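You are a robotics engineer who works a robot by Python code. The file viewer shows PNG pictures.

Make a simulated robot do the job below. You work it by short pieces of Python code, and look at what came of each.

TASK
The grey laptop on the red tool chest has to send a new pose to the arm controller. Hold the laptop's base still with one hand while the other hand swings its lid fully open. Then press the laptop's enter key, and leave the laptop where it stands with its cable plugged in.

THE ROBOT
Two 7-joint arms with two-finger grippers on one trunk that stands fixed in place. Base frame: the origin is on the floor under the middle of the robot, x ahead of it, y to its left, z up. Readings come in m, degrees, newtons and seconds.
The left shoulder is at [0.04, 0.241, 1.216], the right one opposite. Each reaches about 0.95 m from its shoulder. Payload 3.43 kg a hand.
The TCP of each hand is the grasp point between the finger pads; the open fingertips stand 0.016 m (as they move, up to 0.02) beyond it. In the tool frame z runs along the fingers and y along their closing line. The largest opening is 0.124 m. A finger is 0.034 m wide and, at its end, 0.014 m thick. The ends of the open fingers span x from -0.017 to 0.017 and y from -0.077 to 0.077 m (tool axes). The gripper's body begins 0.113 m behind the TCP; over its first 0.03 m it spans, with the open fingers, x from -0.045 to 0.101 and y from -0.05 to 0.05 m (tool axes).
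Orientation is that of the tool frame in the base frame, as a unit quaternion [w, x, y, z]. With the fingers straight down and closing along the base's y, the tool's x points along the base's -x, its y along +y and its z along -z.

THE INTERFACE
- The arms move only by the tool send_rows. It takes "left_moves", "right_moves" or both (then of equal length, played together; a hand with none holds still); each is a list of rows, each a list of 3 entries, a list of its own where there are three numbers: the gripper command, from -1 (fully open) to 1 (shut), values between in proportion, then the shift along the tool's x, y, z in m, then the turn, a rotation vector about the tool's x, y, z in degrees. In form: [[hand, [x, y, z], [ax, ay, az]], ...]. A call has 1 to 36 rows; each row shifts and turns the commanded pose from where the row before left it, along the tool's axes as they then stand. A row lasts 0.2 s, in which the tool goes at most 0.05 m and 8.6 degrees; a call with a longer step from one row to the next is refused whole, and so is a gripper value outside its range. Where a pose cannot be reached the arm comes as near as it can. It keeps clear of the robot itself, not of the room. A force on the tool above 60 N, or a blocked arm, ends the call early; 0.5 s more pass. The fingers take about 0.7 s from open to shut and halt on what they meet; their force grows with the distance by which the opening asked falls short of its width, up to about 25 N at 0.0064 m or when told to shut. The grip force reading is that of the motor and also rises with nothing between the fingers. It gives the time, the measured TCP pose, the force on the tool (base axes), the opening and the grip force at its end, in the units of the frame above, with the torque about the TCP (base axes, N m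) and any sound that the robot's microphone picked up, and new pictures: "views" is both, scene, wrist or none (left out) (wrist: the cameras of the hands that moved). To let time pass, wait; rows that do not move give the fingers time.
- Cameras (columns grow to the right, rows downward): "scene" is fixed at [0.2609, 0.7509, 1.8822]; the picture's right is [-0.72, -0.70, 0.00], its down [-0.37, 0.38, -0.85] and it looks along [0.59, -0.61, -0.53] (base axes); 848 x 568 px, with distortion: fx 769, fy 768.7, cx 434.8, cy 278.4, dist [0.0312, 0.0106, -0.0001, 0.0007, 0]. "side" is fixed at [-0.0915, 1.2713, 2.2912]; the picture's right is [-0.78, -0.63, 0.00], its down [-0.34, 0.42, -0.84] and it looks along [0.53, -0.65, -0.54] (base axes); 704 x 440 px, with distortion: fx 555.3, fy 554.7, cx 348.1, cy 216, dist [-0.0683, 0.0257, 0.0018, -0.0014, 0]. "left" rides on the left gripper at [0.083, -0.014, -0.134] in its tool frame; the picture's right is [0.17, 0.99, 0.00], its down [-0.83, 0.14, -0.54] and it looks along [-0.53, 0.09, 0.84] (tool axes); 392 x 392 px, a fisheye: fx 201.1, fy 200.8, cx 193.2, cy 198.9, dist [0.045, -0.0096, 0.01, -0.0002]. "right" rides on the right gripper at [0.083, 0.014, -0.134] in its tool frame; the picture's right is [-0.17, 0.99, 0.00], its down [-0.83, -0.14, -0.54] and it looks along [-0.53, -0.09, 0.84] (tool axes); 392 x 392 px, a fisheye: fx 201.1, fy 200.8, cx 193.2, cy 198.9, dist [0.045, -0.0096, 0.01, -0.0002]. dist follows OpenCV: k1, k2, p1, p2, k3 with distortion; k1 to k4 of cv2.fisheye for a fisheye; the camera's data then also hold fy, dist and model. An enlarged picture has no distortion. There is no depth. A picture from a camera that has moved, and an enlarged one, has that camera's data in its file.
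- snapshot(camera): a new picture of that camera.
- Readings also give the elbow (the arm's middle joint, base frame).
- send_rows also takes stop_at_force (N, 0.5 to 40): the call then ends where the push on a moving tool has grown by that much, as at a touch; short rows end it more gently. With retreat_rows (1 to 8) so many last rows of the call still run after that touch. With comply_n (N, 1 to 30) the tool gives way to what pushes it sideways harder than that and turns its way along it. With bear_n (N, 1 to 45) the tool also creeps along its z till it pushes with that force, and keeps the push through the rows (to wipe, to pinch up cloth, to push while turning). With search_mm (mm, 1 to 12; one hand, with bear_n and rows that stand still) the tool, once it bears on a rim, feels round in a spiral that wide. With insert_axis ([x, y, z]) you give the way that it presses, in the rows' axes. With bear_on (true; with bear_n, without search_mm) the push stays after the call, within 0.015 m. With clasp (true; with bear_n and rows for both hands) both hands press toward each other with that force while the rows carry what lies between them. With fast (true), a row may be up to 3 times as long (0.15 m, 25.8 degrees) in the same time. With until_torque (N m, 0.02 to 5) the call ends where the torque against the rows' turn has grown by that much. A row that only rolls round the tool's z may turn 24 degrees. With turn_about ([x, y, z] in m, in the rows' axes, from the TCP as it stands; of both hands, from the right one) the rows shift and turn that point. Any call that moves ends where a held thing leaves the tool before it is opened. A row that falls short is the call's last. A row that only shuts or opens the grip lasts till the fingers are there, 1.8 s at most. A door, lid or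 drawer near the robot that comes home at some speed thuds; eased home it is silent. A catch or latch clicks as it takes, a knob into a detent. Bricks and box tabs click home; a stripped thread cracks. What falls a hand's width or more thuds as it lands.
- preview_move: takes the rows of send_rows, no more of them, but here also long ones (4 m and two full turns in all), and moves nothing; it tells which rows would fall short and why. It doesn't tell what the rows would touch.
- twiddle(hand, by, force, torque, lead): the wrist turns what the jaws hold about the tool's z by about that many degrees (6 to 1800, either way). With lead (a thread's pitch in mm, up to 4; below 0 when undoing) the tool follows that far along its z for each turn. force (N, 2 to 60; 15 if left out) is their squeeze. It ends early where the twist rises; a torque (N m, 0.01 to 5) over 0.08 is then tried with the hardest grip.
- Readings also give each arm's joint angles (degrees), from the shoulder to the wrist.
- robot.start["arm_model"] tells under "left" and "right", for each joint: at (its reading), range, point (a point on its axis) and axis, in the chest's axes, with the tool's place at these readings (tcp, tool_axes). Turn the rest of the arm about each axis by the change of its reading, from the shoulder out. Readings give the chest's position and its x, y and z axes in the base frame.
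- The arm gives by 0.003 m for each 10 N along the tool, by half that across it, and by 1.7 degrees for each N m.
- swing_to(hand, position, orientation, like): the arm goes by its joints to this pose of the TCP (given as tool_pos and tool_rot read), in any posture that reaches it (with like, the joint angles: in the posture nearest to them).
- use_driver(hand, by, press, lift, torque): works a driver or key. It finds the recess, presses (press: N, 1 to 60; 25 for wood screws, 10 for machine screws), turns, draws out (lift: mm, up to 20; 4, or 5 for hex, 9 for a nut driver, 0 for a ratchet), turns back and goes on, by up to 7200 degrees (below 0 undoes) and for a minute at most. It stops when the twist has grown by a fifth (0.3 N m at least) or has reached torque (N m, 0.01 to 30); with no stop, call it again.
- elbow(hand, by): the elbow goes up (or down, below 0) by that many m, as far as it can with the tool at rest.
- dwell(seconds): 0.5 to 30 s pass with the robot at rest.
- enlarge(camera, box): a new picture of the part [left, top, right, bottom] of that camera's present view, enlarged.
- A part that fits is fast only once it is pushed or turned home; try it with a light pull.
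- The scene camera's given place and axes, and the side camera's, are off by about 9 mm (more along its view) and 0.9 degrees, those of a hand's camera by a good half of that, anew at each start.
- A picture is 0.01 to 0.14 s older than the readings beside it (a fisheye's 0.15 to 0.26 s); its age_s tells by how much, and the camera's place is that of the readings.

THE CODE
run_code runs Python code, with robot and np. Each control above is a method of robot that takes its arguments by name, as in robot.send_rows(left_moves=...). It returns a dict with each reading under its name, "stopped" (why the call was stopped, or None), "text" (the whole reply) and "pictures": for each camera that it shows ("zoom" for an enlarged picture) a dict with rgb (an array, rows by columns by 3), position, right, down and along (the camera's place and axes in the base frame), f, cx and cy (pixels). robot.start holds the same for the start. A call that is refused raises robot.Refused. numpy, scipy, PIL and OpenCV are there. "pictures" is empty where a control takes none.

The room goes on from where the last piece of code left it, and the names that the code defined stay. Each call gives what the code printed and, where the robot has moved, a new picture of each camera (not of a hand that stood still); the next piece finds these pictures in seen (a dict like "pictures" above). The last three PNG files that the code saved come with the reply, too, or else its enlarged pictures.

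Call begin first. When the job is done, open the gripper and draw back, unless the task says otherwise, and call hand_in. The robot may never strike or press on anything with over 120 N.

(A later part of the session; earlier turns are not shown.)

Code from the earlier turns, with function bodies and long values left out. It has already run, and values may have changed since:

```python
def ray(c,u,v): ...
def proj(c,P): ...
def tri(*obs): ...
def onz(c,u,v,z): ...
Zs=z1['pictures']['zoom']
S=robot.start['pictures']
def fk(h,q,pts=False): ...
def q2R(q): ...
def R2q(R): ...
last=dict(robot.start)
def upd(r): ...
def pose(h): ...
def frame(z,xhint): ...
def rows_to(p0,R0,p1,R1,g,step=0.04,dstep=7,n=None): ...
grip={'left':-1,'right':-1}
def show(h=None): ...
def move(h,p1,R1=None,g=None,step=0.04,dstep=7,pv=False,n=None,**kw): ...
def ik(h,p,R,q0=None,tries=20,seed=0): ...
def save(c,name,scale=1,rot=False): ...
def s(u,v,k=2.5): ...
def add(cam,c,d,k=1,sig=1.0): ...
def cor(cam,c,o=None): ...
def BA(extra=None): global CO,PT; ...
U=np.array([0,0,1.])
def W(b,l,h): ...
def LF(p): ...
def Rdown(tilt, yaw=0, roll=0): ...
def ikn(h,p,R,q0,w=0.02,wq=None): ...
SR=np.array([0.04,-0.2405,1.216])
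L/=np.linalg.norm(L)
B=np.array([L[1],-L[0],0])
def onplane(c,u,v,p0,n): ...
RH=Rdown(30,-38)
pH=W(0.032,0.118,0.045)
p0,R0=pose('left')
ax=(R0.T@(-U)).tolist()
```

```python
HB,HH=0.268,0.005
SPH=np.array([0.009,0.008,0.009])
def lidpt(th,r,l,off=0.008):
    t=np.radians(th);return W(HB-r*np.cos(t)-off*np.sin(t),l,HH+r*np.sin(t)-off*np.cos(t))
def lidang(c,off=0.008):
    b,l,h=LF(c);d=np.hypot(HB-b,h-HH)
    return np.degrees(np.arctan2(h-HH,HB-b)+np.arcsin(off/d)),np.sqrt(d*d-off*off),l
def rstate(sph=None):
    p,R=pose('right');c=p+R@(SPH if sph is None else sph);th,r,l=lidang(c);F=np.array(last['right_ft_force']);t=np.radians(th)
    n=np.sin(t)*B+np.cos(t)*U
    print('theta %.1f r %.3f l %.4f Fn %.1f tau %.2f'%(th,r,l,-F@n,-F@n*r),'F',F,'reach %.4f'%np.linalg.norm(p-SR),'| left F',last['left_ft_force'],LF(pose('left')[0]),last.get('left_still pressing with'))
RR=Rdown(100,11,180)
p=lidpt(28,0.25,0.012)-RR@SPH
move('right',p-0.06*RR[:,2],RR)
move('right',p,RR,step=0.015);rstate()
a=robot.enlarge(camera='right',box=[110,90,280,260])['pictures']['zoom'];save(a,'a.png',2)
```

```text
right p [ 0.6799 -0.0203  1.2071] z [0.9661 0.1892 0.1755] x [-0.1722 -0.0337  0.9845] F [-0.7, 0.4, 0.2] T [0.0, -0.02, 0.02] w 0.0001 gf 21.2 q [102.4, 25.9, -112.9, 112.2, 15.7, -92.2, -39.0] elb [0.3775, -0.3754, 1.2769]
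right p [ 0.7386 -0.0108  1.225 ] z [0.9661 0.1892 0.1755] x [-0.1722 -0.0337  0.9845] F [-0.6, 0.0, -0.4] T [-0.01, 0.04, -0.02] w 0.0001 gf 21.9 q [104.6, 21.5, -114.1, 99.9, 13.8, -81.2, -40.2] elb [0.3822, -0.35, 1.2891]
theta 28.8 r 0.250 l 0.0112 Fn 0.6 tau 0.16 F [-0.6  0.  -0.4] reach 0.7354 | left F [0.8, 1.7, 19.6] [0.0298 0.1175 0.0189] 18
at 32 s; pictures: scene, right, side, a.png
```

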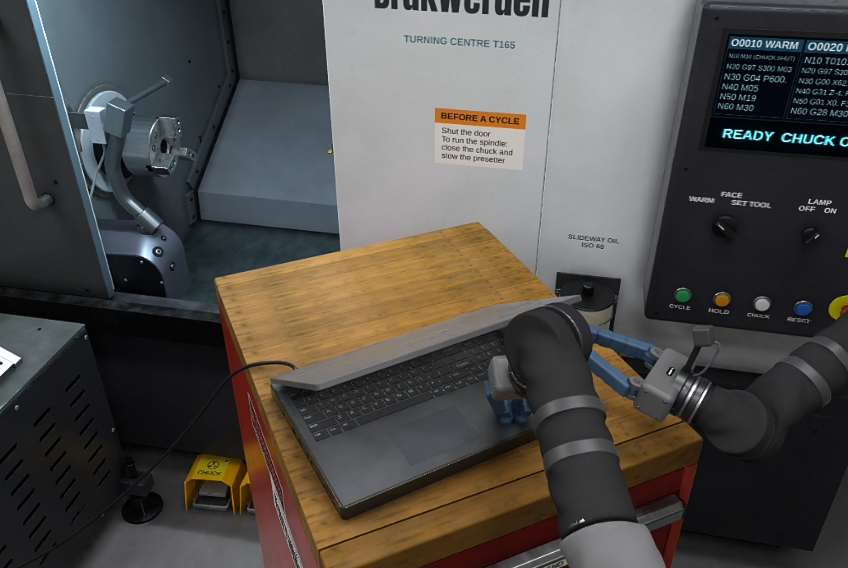

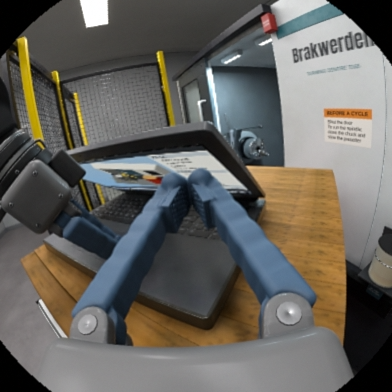

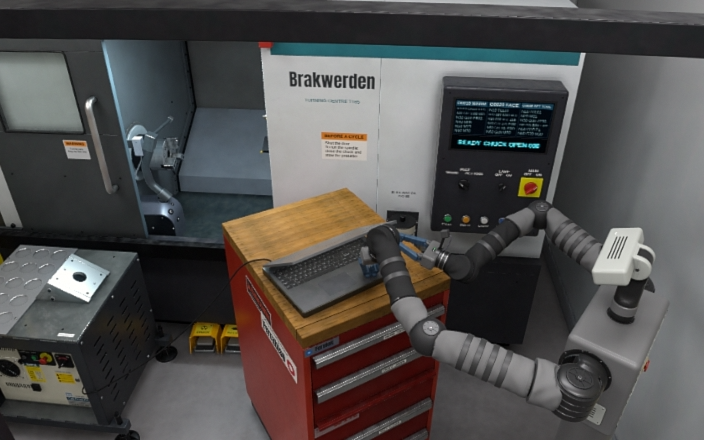

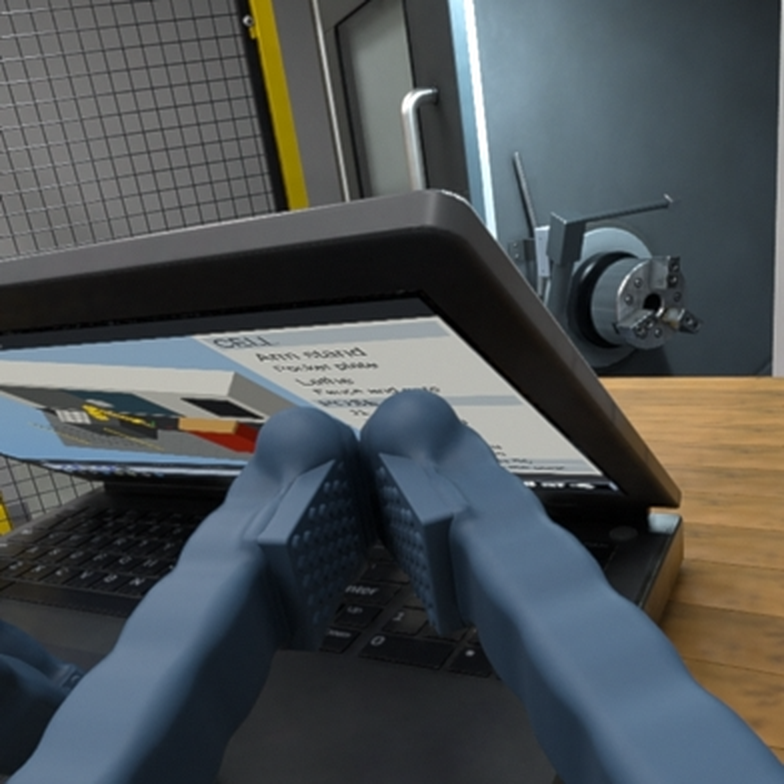

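```python
def path_rows(h,poses,g):
    p,R=pose(h);rows=[]
    for p1,R1 in poses:
        rows+=rows_to(p,R,p1,R1,g,n=1);p,R=np.array(p1),R1
    return rows
def arc(ths,r,l,R,**kw):
    rows=path_rows('right',[(lidpt(t,r,l)-R@SPH,R) for t in ths],1)
    res=upd(robot.send_rows(right_moves=rows,**kw))
    if res['stopped']:print('STOPPED',res['stopped'])
    rstate();return res
arc(np.arange(29.5,38.1,0.75),0.251,0.012,RR,stop_at_force=2.5)
a=robot.enlarge(camera='right',box=[110,90,280,260])['pictures']['zoom'];save(a,'a.png',2)
```

```text
STOPPED stopped in row 10 (right hand): the force on the tool changed by as much as was asked; the commanded pose now lies on the row's line, as far along as the tool got
theta 34.4 r 0.251 l 0.0126 Fn -0.4 tau -0.10 F [ 0.5 -0.3  0.1] reach 0.7457 | left F [1.0, 1.2, 18.4] [0.0298 0.1175 0.0189] 18
at 34 s; pictures: scene, right, side, a.png
```

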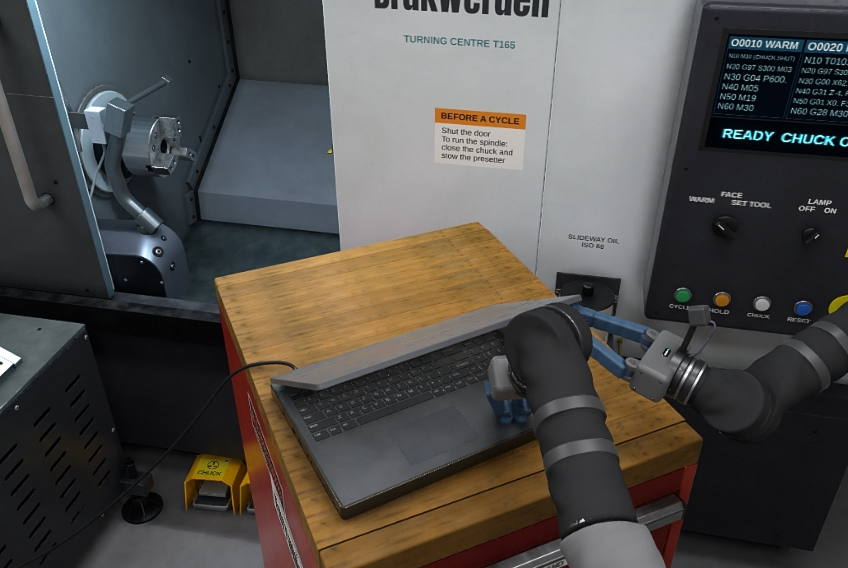

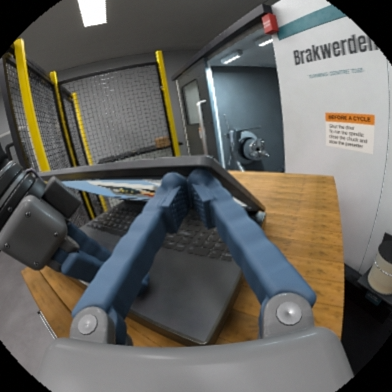

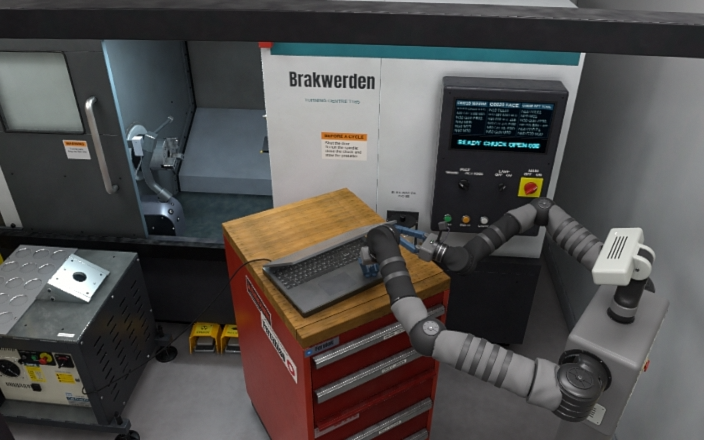

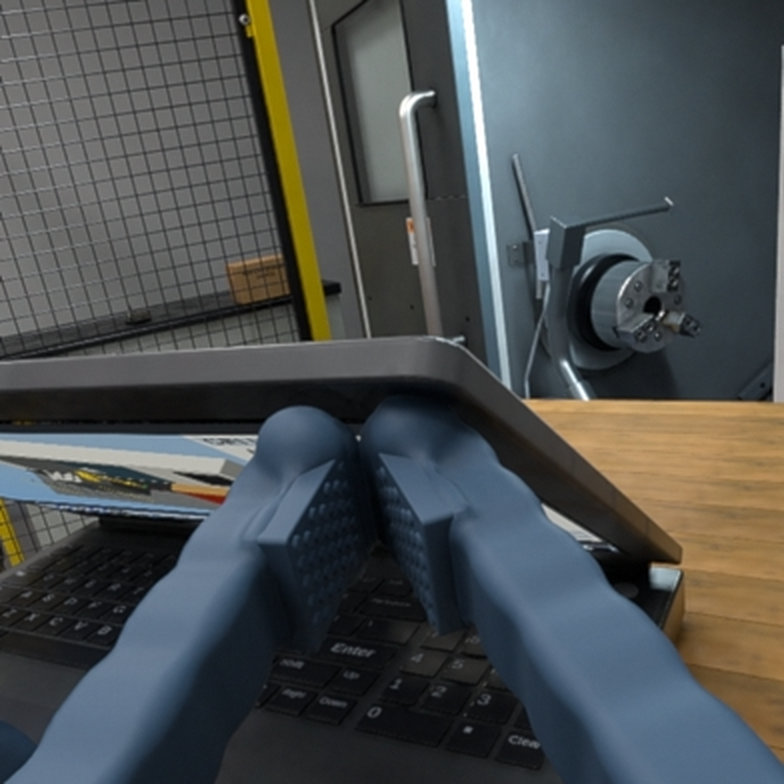

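```python
arc([34.0],0.251,0.016,RR)
arc(np.arange(35,42.1,1),0.251,0.016,RR)
arc(np.arange(43.5,55.6,1.5),0.251,0.016,RR)
a=robot.enlarge(camera='right',box=[110,90,280,260])['pictures']['zoom'];save(a,'a.png',2)
```

```text
theta 33.9 r 0.252 l 0.0151 Fn 0.4 tau 0.09 F [-0.1  0.4 -0.3] reach 0.7460 | left F [0.5, 0.9, 19.7] [0.0298 0.1175 0.0189] 18
theta 41.5 r 0.250 l 0.0166 Fn 6.2 tau 1.56 F [-3.3 -1.1 -5.8] reach 0.7654 | left F [0.0, 2.1, 18.2] [0.0298 0.1175 0.0189] 18
theta 55.2 r 0.253 l 0.0157 Fn 5.3 tau 1.33 F [-1.6  1.8 -6.3] reach 0.8042 | left F [0.2, 0.9, 18.6] [0.0298 0.1175 0.0189] 18
at 39 s; pictures: scene, right, side, a.png
```

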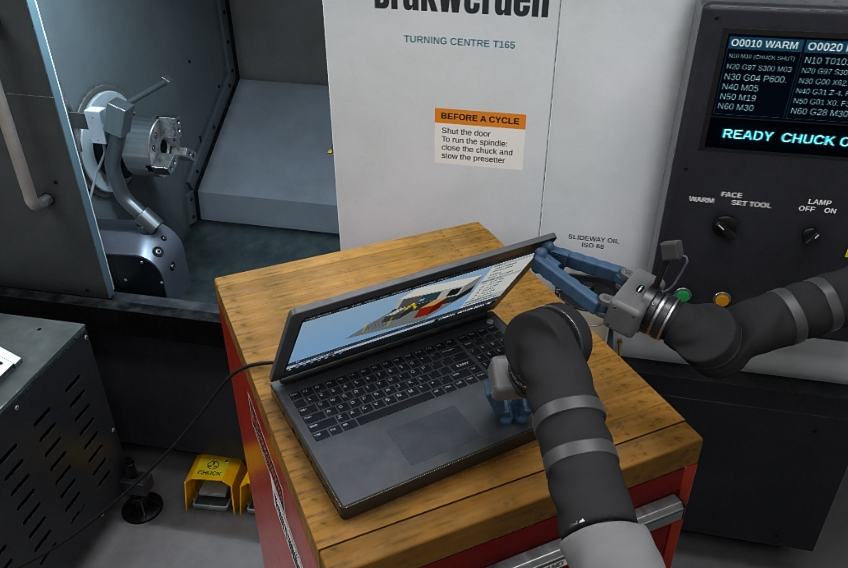

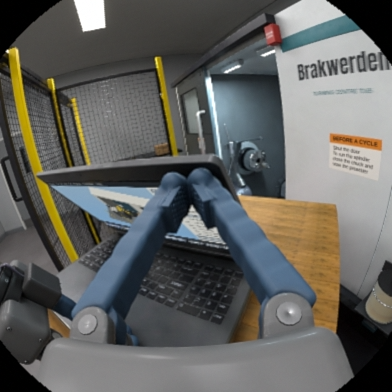

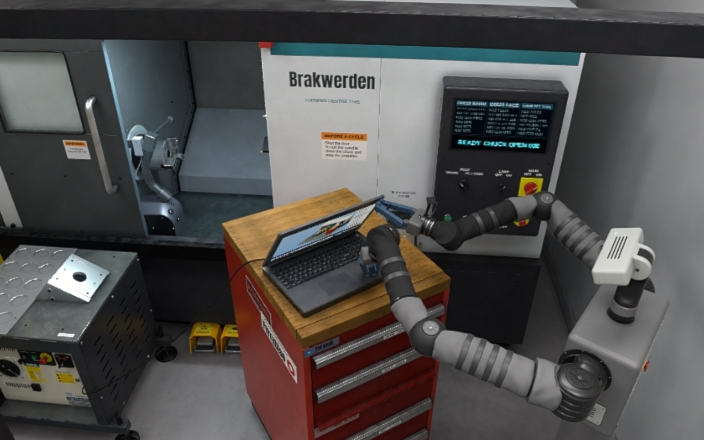

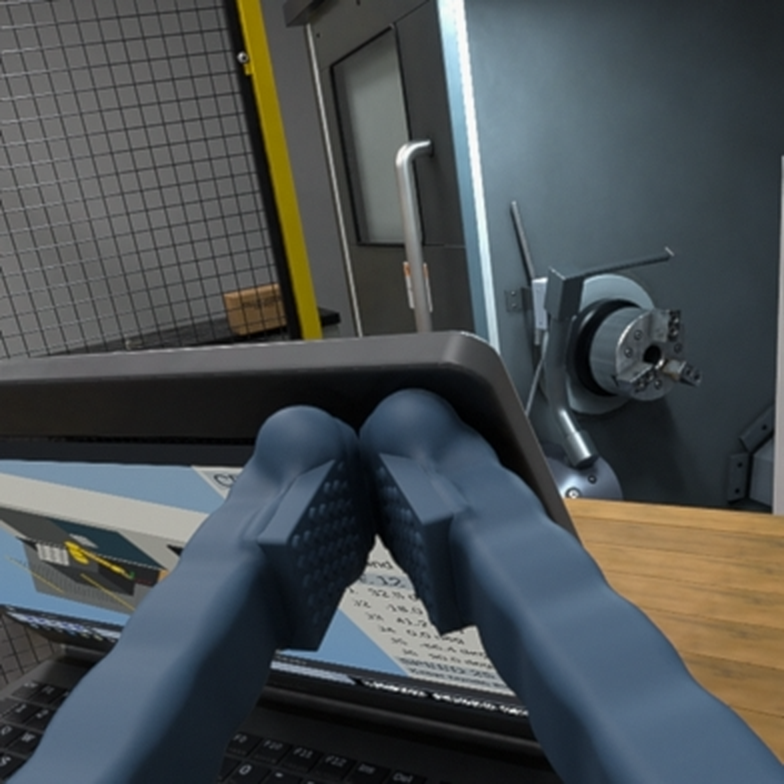

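```python
for t in (80,85,88,90,92,94): print(t,np.linalg.norm(lidpt(t,0.251,0.014)-RR@SPH-SR))
arc(np.arange(57,75.1,1.5),0.251,0.015,RR)
rows=path_rows('right',[(lidpt(t,0.251,0.013)-RR@SPH,RR) for t in np.arange(76.5,90.1,1.5)],1)
print(robot.preview_move(right_moves=rows)['text'])
arc(np.arange(76.5,88.6,1.5),0.251,0.013,RR);show('right')
a=robot.enlarge(camera='right',box=[110,90,280,260])['pictures']['zoom'];save(a,'a.png',2)
```

```text
80 0.8946063751210662
85 0.9140178573985431
88 0.9256792549556282
90 0.9334399304530218
92 0.9411791623750811
94 0.9488881614449522
theta 75.0 r 0.252 l 0.0151 Fn 5.0 tau 1.26 F [-3.7  2.4 -3.5] reach 0.8758 | left F [0.3, 0.6, 19.5] [0.0298 0.1175 0.0189] 18
every row is in reach
theta 88.8 r 0.255 l 0.0130 Fn 3.1 tau 0.79 F [-3.   0.6 -2.2] reach 0.9290 | left F [0.6, 0.6, 17.6] [0.0298 0.1175 0.0189] 18
right p [ 0.9404 -0.0678  1.3658] z [0.9664 0.188  0.1754] x [-0.1724 -0.0322  0.9845] F [-3.0, 0.6, -2.2] T [0.02, 0.04, -0.04] w 0.0001 gf 21.4 q [106.4, 4.2, -116.1, 34.9, 2.3, -21.8, -53.3] elb [0.3962, -0.2388, 1.3069]
at 44 s; pictures: scene, right, side, a.png
```

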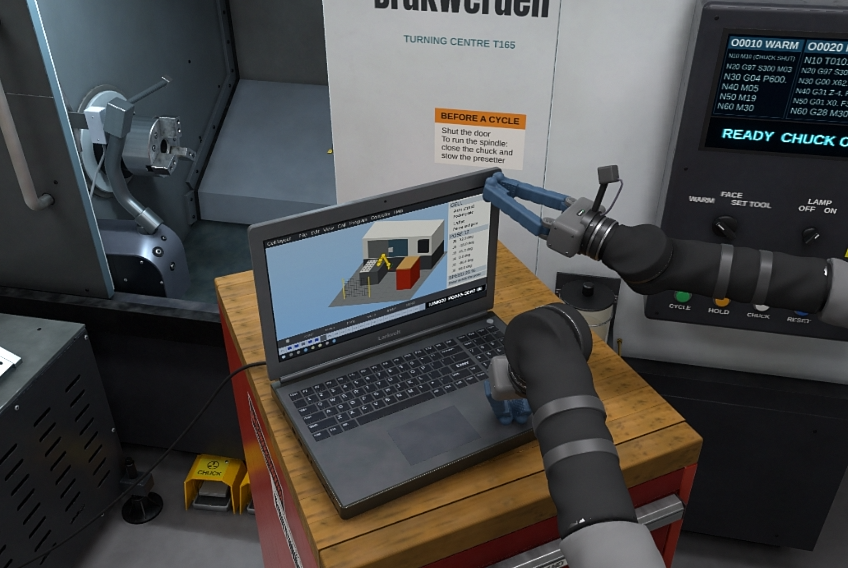

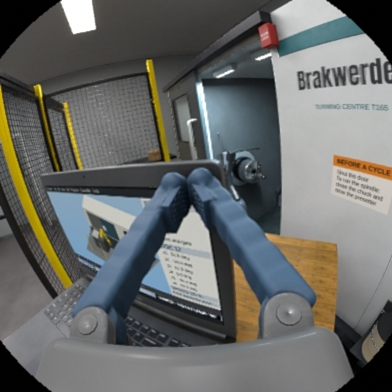

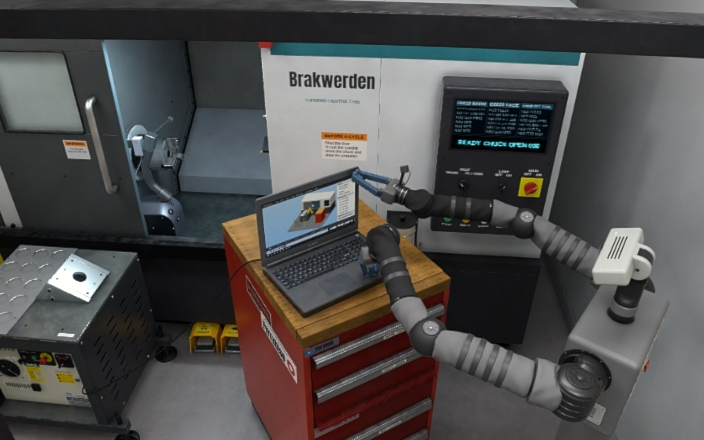

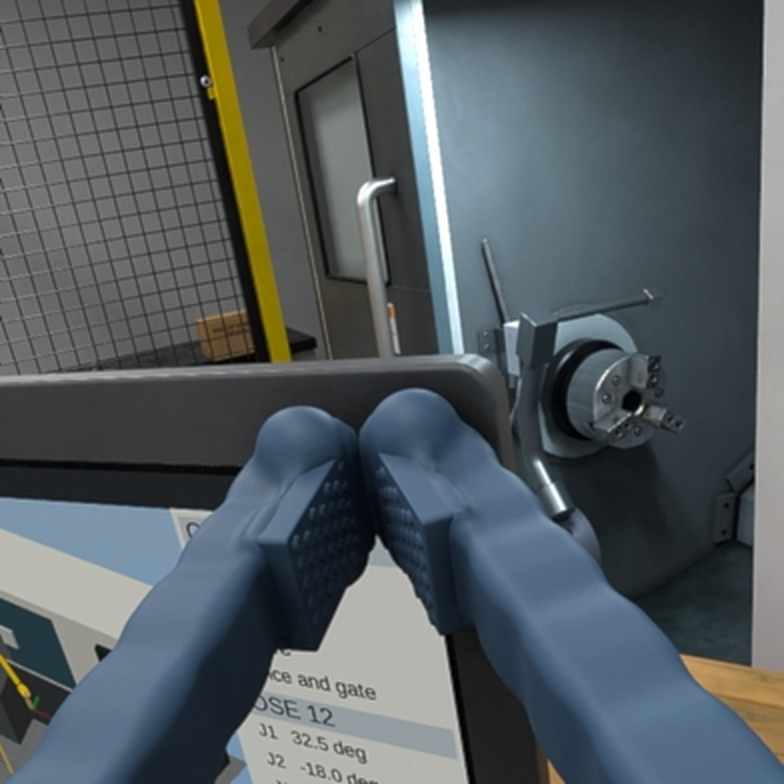

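```python
SPL=np.array([-0.009,0.008,0.009])
def farpose(th,r,l,sph=SPL):
    c=lidpt(th,r,l);R=frame(c-SR,U)
    for i in range(3):
        p=c-R@sph;R=frame(p-SR,U)
    return c-R@sph,R
for r in (0.16,0.12,0.09,0.07,0.055,0.045,0.035):
    ths=[t for t in np.arange(90,170,0.5) if np.linalg.norm(farpose(t,r,0.007)[0]-SR)<0.945]
    p,R=farpose(ths[-1],r,0.007);print(r,ths[-1],LF(p))
p0,R0=pose('right')
move('right',p0-0.025*R0[:,2],R0,step=0.015)
p,R=farpose(82,0.12,0.007)
move('right',p,R,step=0.03);rstate(SPL)
a=robot.enlarge(camera='right',box=[110,90,280,260])['pictures']['zoom'];save(a,'a.png',2)
b=robot.enlarge(camera='scene',box=[240,160,620,420])['pictures']['zoom'];save(b,'b.png');Zs90=b
```

```text
0.16 100.0 [0.2757 0.01   0.1722]
0.12 104.5 [0.2784 0.0101 0.1319]
0.09 109.5 [0.2789 0.0103 0.1015]
0.07 115.0 [0.2789 0.0104 0.081 ]
0.055 121.5 [0.2786 0.0104 0.0654]
0.045 127.5 [0.2778 0.0105 0.055 ]
0.035 137.5 [0.2773 0.0105 0.0441]
right p [ 0.9171 -0.0713  1.3609] z [0.9672 0.1823 0.1767] x [-0.1738 -0.0318  0.9843] F [-0.4, -1.0, 0.0] T [-0.01, 0.01, 0.0] w 0.0001 gf 21.8 q [109.9, 10.0, -118.0, 49.5, 5.3, -31.1, -50.1] elb [0.39, -0.2757, 1.3266]
right p [ 0.925  -0.0727  1.2462] z [0.9821 0.1843 0.0398] x [-0.039  -0.0079  0.9992] F [0.6, 0.7, -0.1] T [-0.04, -0.01, 0.01] w 0.0001 gf 21.7 q [103.5, 10.4, -119.0, 51.1, 7.5, -31.3, -52.1] elb [0.4001, -0.2803, 1.287]
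theta 81.8 r 0.118 l 0.0048 Fn -0.4 tau -0.04 F [ 0.6  0.7 -0.1] reach 0.9013 | left F [0.9, 1.3, 18.1] [0.0298 0.1175 0.0189] 18
at 47 s; pictures: scene, right, side, a.png, b.png
```

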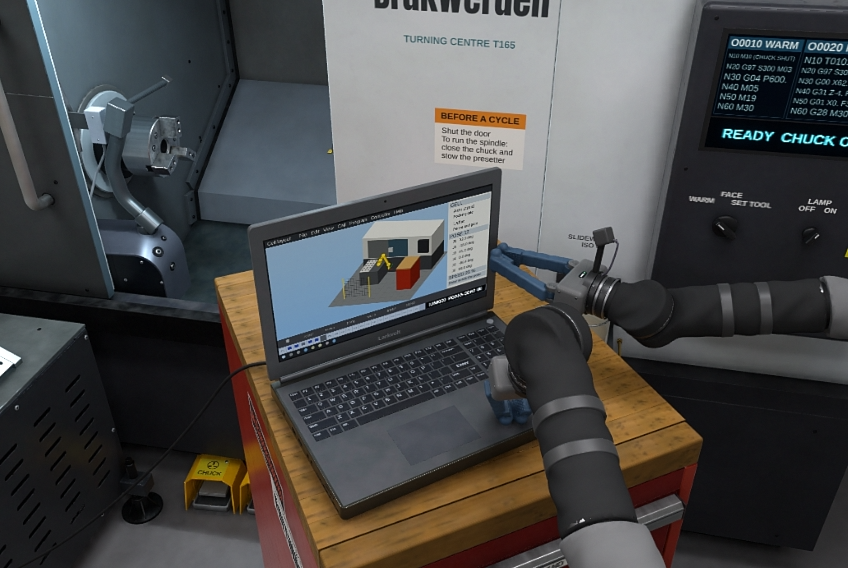

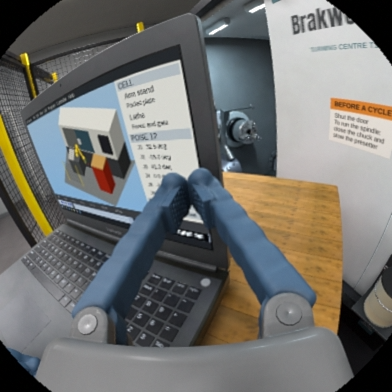

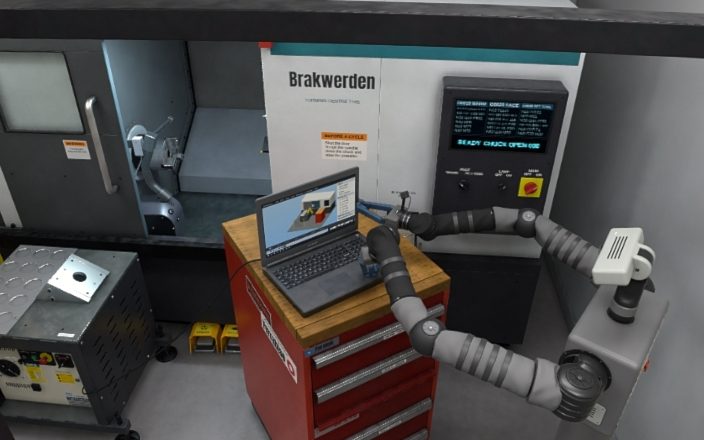

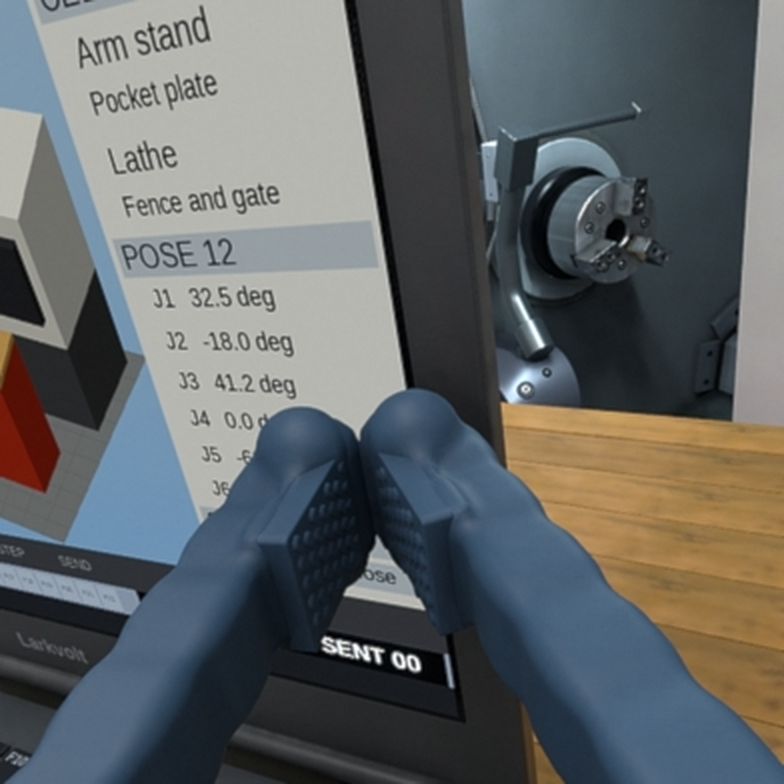

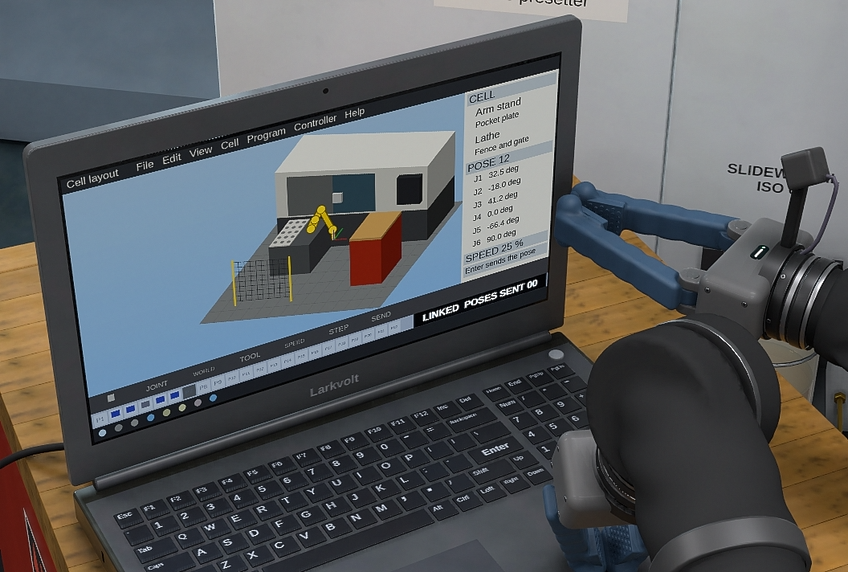

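```python
def push(ths,r,l,sph=SPL,**kw):
    rows=path_rows('right',[farpose(t,r,l,sph) for t in ths],grip['right'])
    res=upd(robot.send_rows(right_moves=rows,**kw))
    if res['stopped']:print('STOPPED',res['stopped'])
    rstate(sph);return res
push(np.arange(83.5,92.1,1.5),0.12,0.008,stop_at_force=14)
a=robot.enlarge(camera='right',box=[110,90,280,260])['pictures']['zoom'];save(a,'a.png',2)
push(np.arange(93,103.1,1.25),0.12,0.008,stop_at_force=8);show('right')
b=robot.enlarge(camera='right',box=[110,90,280,260])['pictures']['zoom'];save(b,'b.png',2)
```

```text
theta 89.9 r 0.120 l 0.0083 Fn 7.8 tau 0.93 F [-7.9  0.7  0.2] reach 0.9179 | left F [1.9, 1.0, 18.3] [0.0298 0.1175 0.0189] 18
theta 103.7 r 0.118 l 0.0105 Fn 6.7 tau 0.79 F [-6.8  1.8 -0.6] reach 0.9441 | left F [1.5, 0.4, 18.7] [0.0298 0.1175 0.0189] 18
right p [ 0.9698 -0.0797  1.2467] z [0.9854 0.166  0.0373] x [-0.0359 -0.0115  0.9993] F [-6.8, 1.8, -0.6] T [0.02, 0.13, -0.05] w 0.0001 gf 21.9 q [96.9, -1.5, -120.6, 20.4, 3.2, -12.8, -55.1] elb [0.4046, -0.202, 1.2443]
at 51 s; pictures: scene, right, side, a.png, b.png
```

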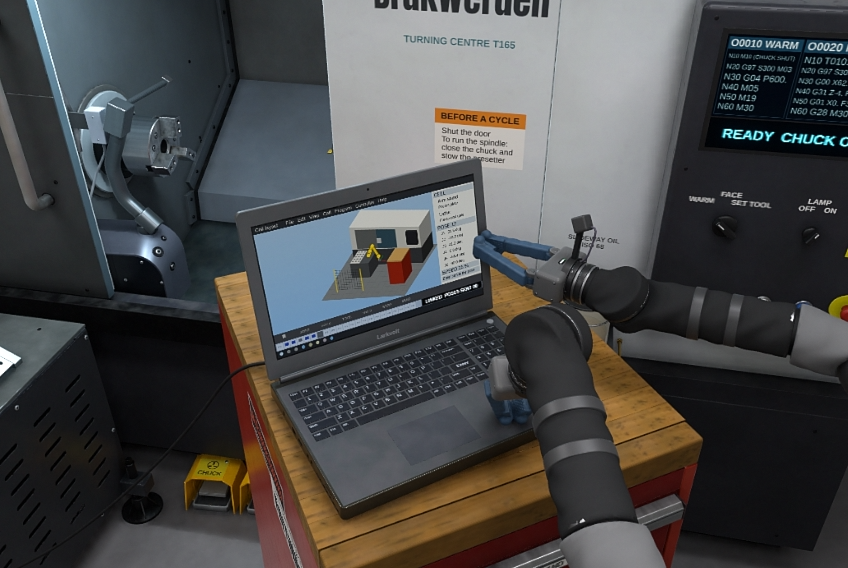

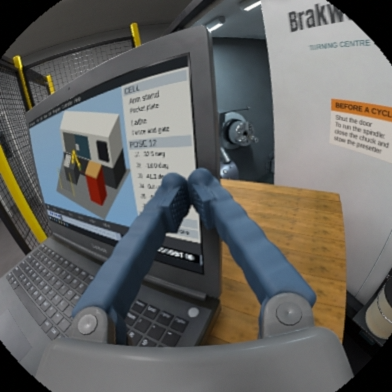

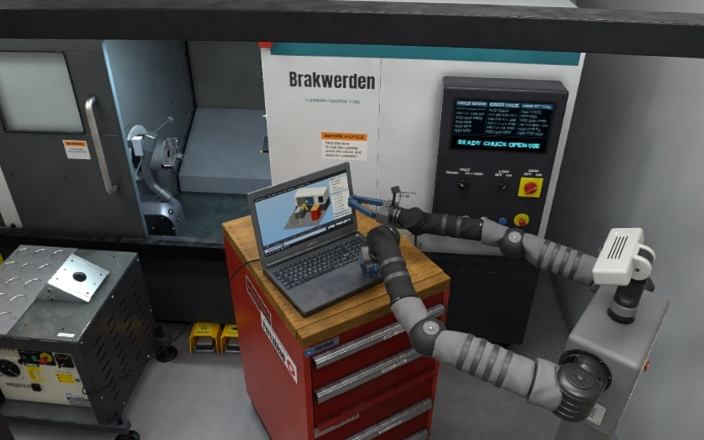

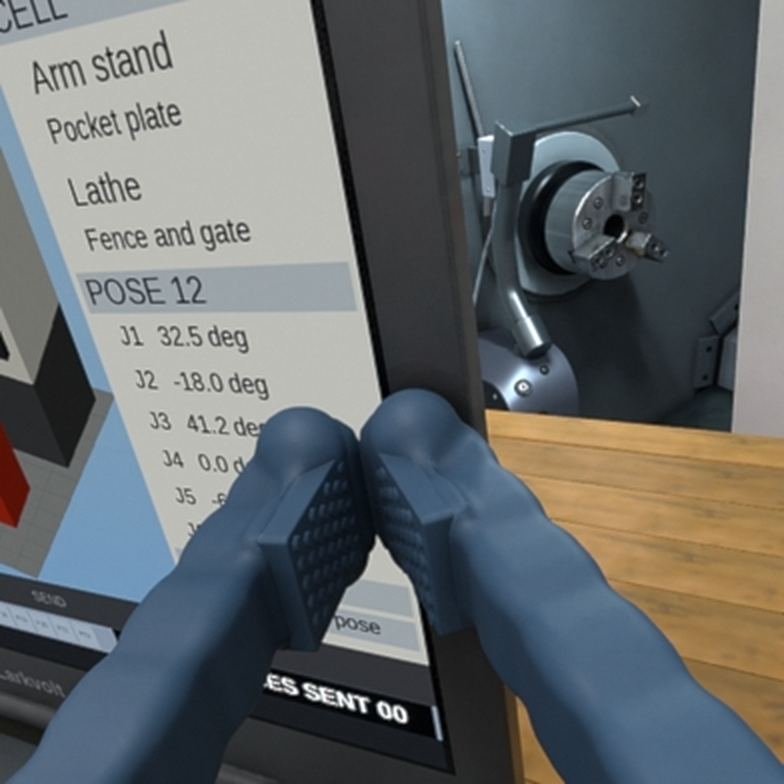

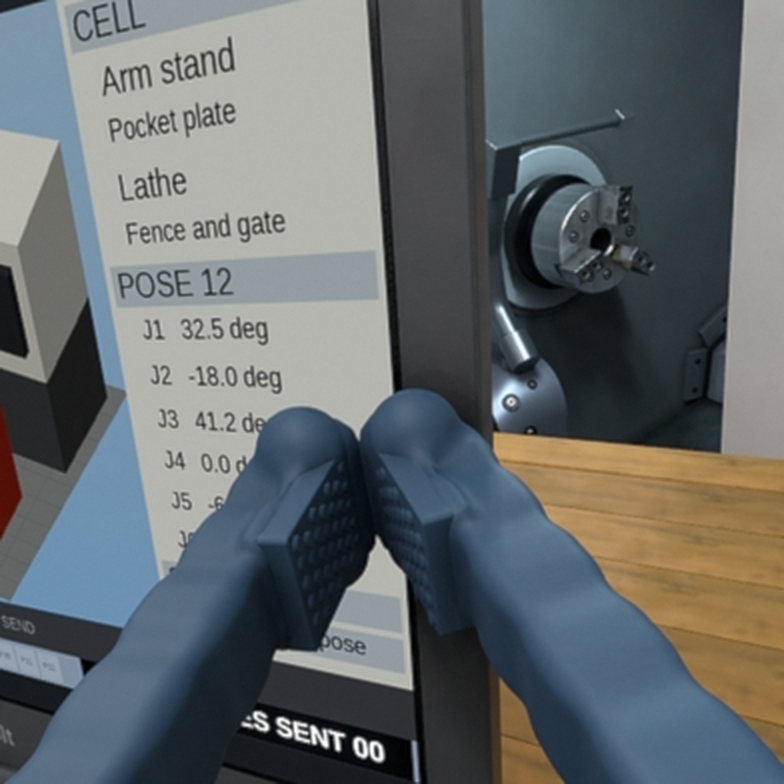

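```python
p0,R0=pose('right')
move('right',p0-0.025*R0[:,2],R0,step=0.012)
p,R=farpose(92,0.065,0.007)
move('right',p,R,step=0.02);rstate(SPL)
push(np.arange(94,108.1,2),0.065,0.007,stop_at_force=20)
push(np.arange(109.5,116.1,1.5),0.065,0.007,stop_at_force=10);show('right')
b=robot.enlarge(camera='right',box=[110,90,280,260])['pictures']['zoom'];save(b,'b.png',2)
```

```text
right p [ 0.9451 -0.0859  1.2474] z [0.9857 0.1633 0.0416] x [-0.0402 -0.0118  0.9991] F [0.1, 0.1, 0.3] T [-0.02, 0.03, -0.02] w 0.0001 gf 21.0 q [101.4, 7.8, -118.5, 42.2, 6.0, -26.3, -53.5] elb [0.4016, -0.2599, 1.2759]
right p [ 0.9461 -0.0773  1.1994] z [ 0.9823  0.1858 -0.0231] x [0.022  0.0077 0.9997] F [0.4, 0.4, -0.1] T [0.0, -0.01, 0.0] w 0.0001 gf 22.1 q [99.3, 6.2, -122.3, 40.6, 6.2, -23.9, -51.7] elb [0.4059, -0.2549, 1.2593]
theta 93.6 r 0.068 l 0.0061 Fn -0.3 tau -0.02 F [ 0.4  0.4 -0.1] reach 0.9208 | left F [0.7, 1.9, 19.3] [0.0298 0.1175 0.0189] 18
theta 105.0 r 0.064 l 0.0076 Fn 10.9 tau 0.69 F [-11.    0.5   2.2] reach 0.9329 | left F [2.2, 0.7, 17.0] [0.0298 0.1175 0.0189] 18
theta 118.4 r 0.063 l 0.0078 Fn 5.9 tau 0.37 F [-6.1  2.8  0.2] reach 0.9458 | left F [1.5, 1.8, 18.0] [0.0298 0.1175 0.0189] 18
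right p [ 0.9722 -0.083   1.1903] z [ 0.9839  0.1775 -0.0225] x [0.0225 0.002  0.9997] F [-6.1, 2.8, 0.2] T [0.06, 0.07, -0.06] w 0.0001 gf 21.4 q [90.7, -5.7, -122.0, 9.4, -4.2, -5.4, -50.9] elb [0.4041, -0.1778, 1.2045]
at 56 s; pictures: scene, right, side, b.png
```

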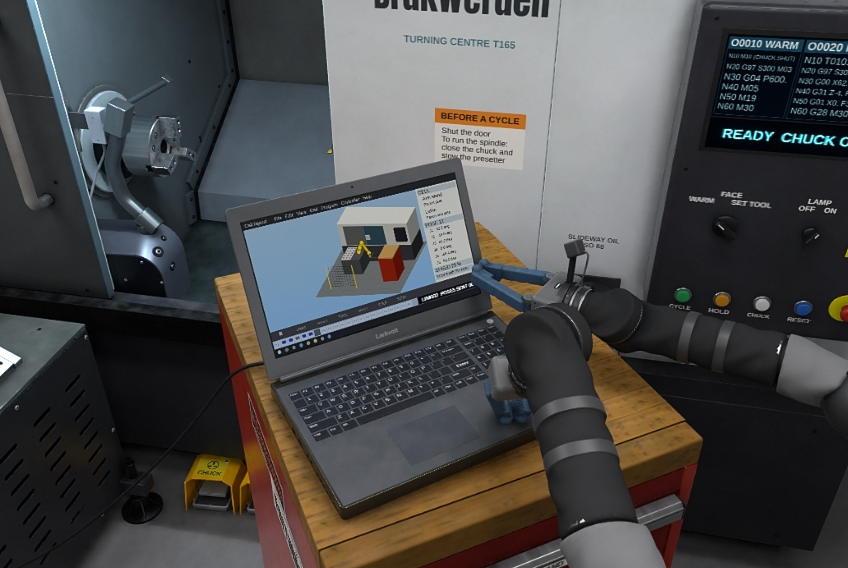

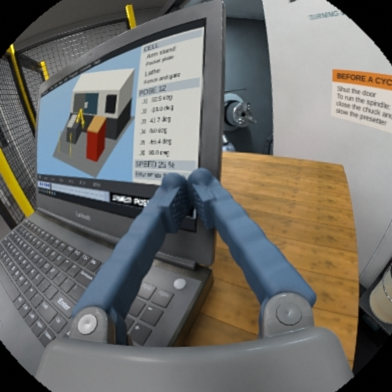

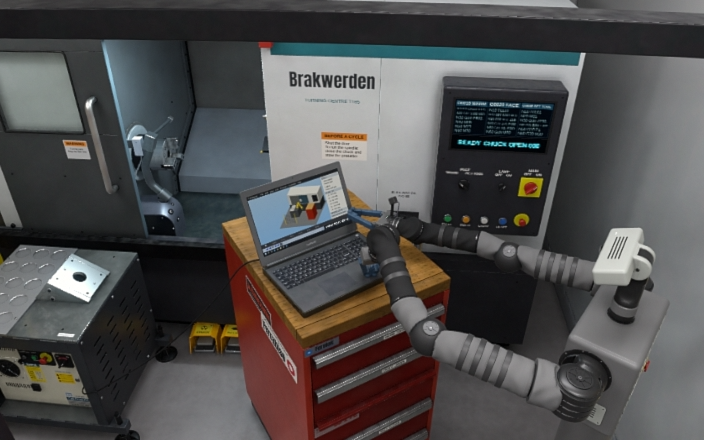

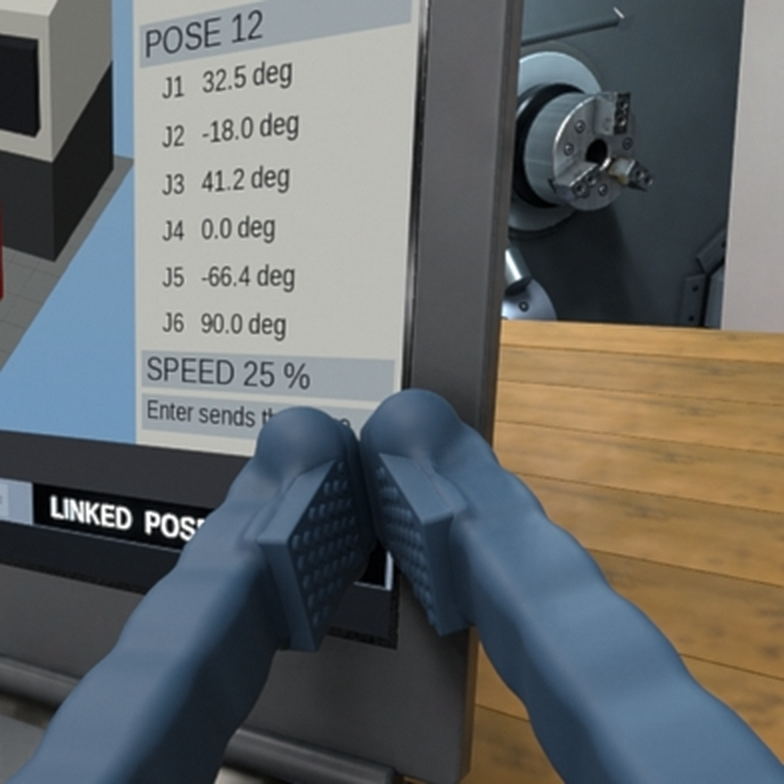

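```python
def lidcam(c,u,v,l=0.0):
    b,_,h=LF(onplane(cor('scene',c),u,v,W(0,l,0),L));return np.degrees(np.arctan2(h-HH,HB-b)),np.hypot(h-HH,HB-b)
print('90:',lidcam(Zs90,581,17),'start',lidcam(Zs,734,80))
b=robot.enlarge(camera='scene',box=[200,140,580,400])['pictures']['zoom'];save(b,'b.png');Zs118=b
print(lidcam(S['scene'],461,159))
```

```text
90: (np.float64(88.93330030366816), np.float64(0.267193460431899)) start (np.float64(34.63209110497844), np.float64(0.2669263104596371))
(np.float64(116.00375465013774), np.float64(0.26177683619214664))
at 56 s; pictures: b.png
```

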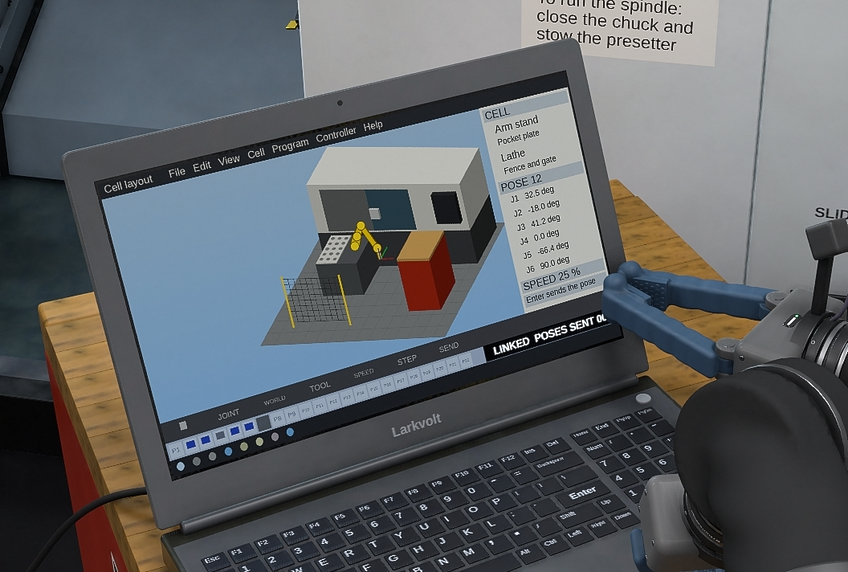

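```python
print(lidcam(Zs118,577,37))
p0,R0=pose('right')
move('right',p0-0.025*R0[:,2],R0,step=0.012)
p,R=farpose(100,0.043,0.007)
move('right',p,R,step=0.012);rstate(SPL)
push(np.arange(103,121.1,3),0.043,0.007,stop_at_force=24)
show('right')
b=robot.enlarge(camera='right',box=[110,110,280,280])['pictures']['zoom'];save(b,'b.png',2)
```

```text
(np.float64(116.5702827377138), np.float64(0.2655971853705382))
right p [ 0.9487 -0.0892  1.1908] z [ 0.9857  0.1677 -0.0182] x [0.0184 0.0001 0.9998] F [1.2, -1.3, -0.1] T [0.01, 0.0, -0.02] w 0.0001 gf 21.6 q [97.8, 7.2, -120.1, 40.5, 4.3, -24.9, -51.7] elb [0.404, -0.2592, 1.2491]
right p [ 0.9501 -0.0764  1.176 ] z [ 0.9849  0.1675 -0.044 ] x [0.0433 0.0079 0.999 ] F [0.6, 0.0, 0.5] T [-0.04, -0.04, -0.01] w 0.0001 gf 21.7 q [97.0, 5.0, -121.4, 38.1, 7.2, -23.9, -53.6] elb [0.4067, -0.2459, 1.2391]
theta 99.8 r 0.044 l 0.0078 Fn -0.5 tau -0.02 F [0.6 0.  0.5] reach 0.9256 | left F [0.5, 1.6, 19.1] [0.0298 0.1175 0.0189] 18
theta 118.5 r 0.042 l 0.0069 Fn 2.9 tau 0.12 F [-2.7  0.2  1.1] reach 0.9372 | left F [1.1, 0.7, 18.6] [0.0298 0.1175 0.0189] 18
right p [ 0.9625 -0.0811  1.1717] z [ 0.9828  0.1788 -0.0454] x [0.0447 0.0083 0.999 ] F [-2.7, 0.2, 1.1] T [-0.01, 0.0, 0.0] w 0.0001 gf 21.9 q [94.1, 1.8, -120.8, 28.1, 2.2, -16.6, -53.1] elb [0.4084, -0.2244, 1.225]
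at 60 s; pictures: scene, right, side, b.png
```

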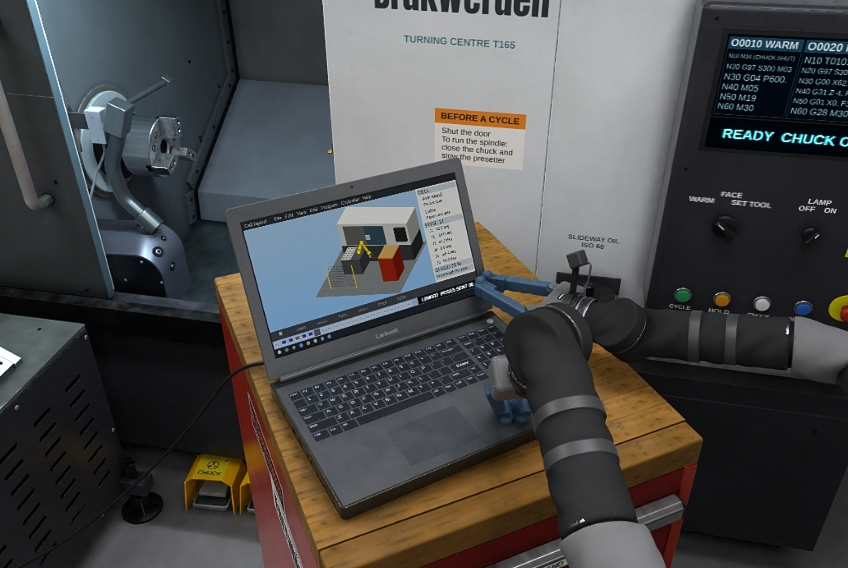

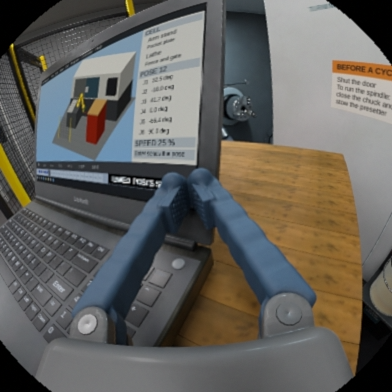

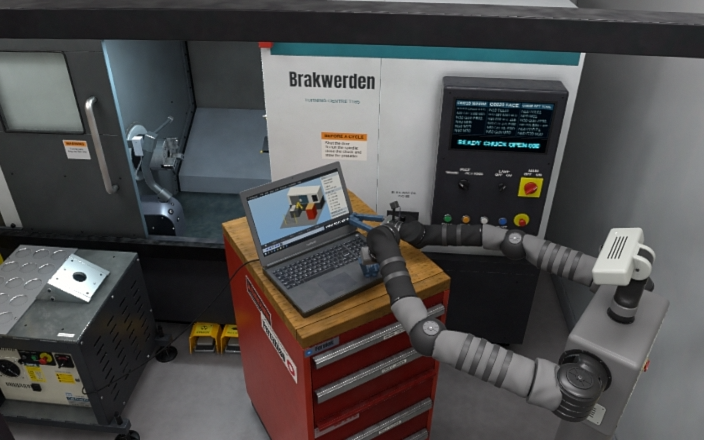

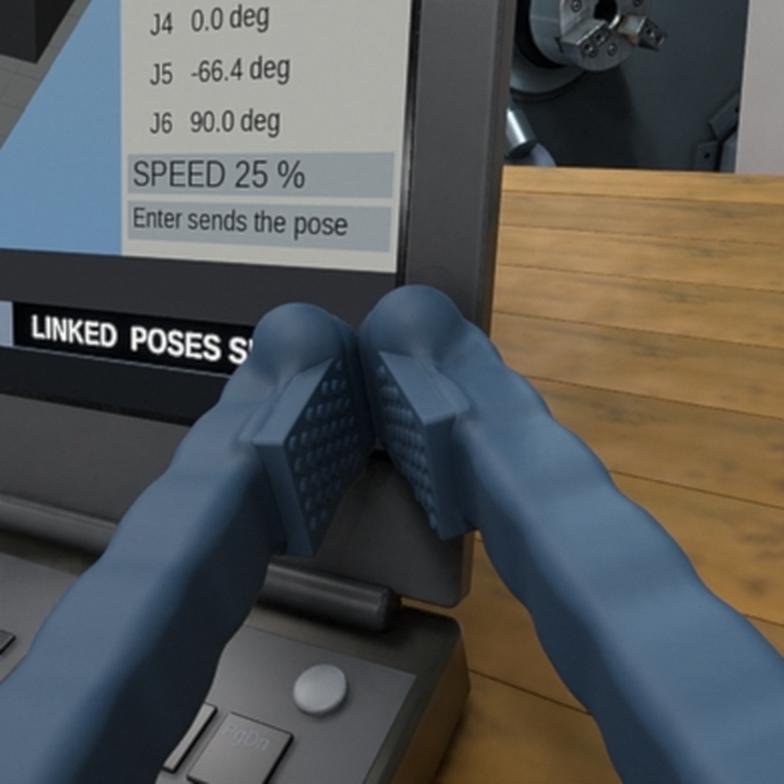

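```python
push(np.arange(120.5,132.6,2),0.042,0.007,stop_at_force=20)
show('right')
b=robot.enlarge(camera='scene',box=[200,140,580,400])['pictures']['zoom'];save(b,'b.png');Zs130=b
```

```text
theta 130.1 r 0.042 l 0.0088 Fn 8.0 tau 0.34 F [-6.5  3.4  3.9] reach 0.9458 | left F [2.0, 0.5, 17.5] [0.0298 0.1174 0.0189] 18
right p [ 0.9711 -0.0815  1.1689] z [ 0.9846  0.1676 -0.0494] x [0.0492 0.0056 0.9988] F [-6.5, 3.4, 3.9] T [-0.01, 0.02, 0.01] w 0.0001 gf 21.5 q [88.4, -4.6, -104.1, 11.1, 2.6, -6.9, -75.2] elb [0.4023, -0.1821, 1.1966]
at 63 s; pictures: scene, right, side, b.png
```

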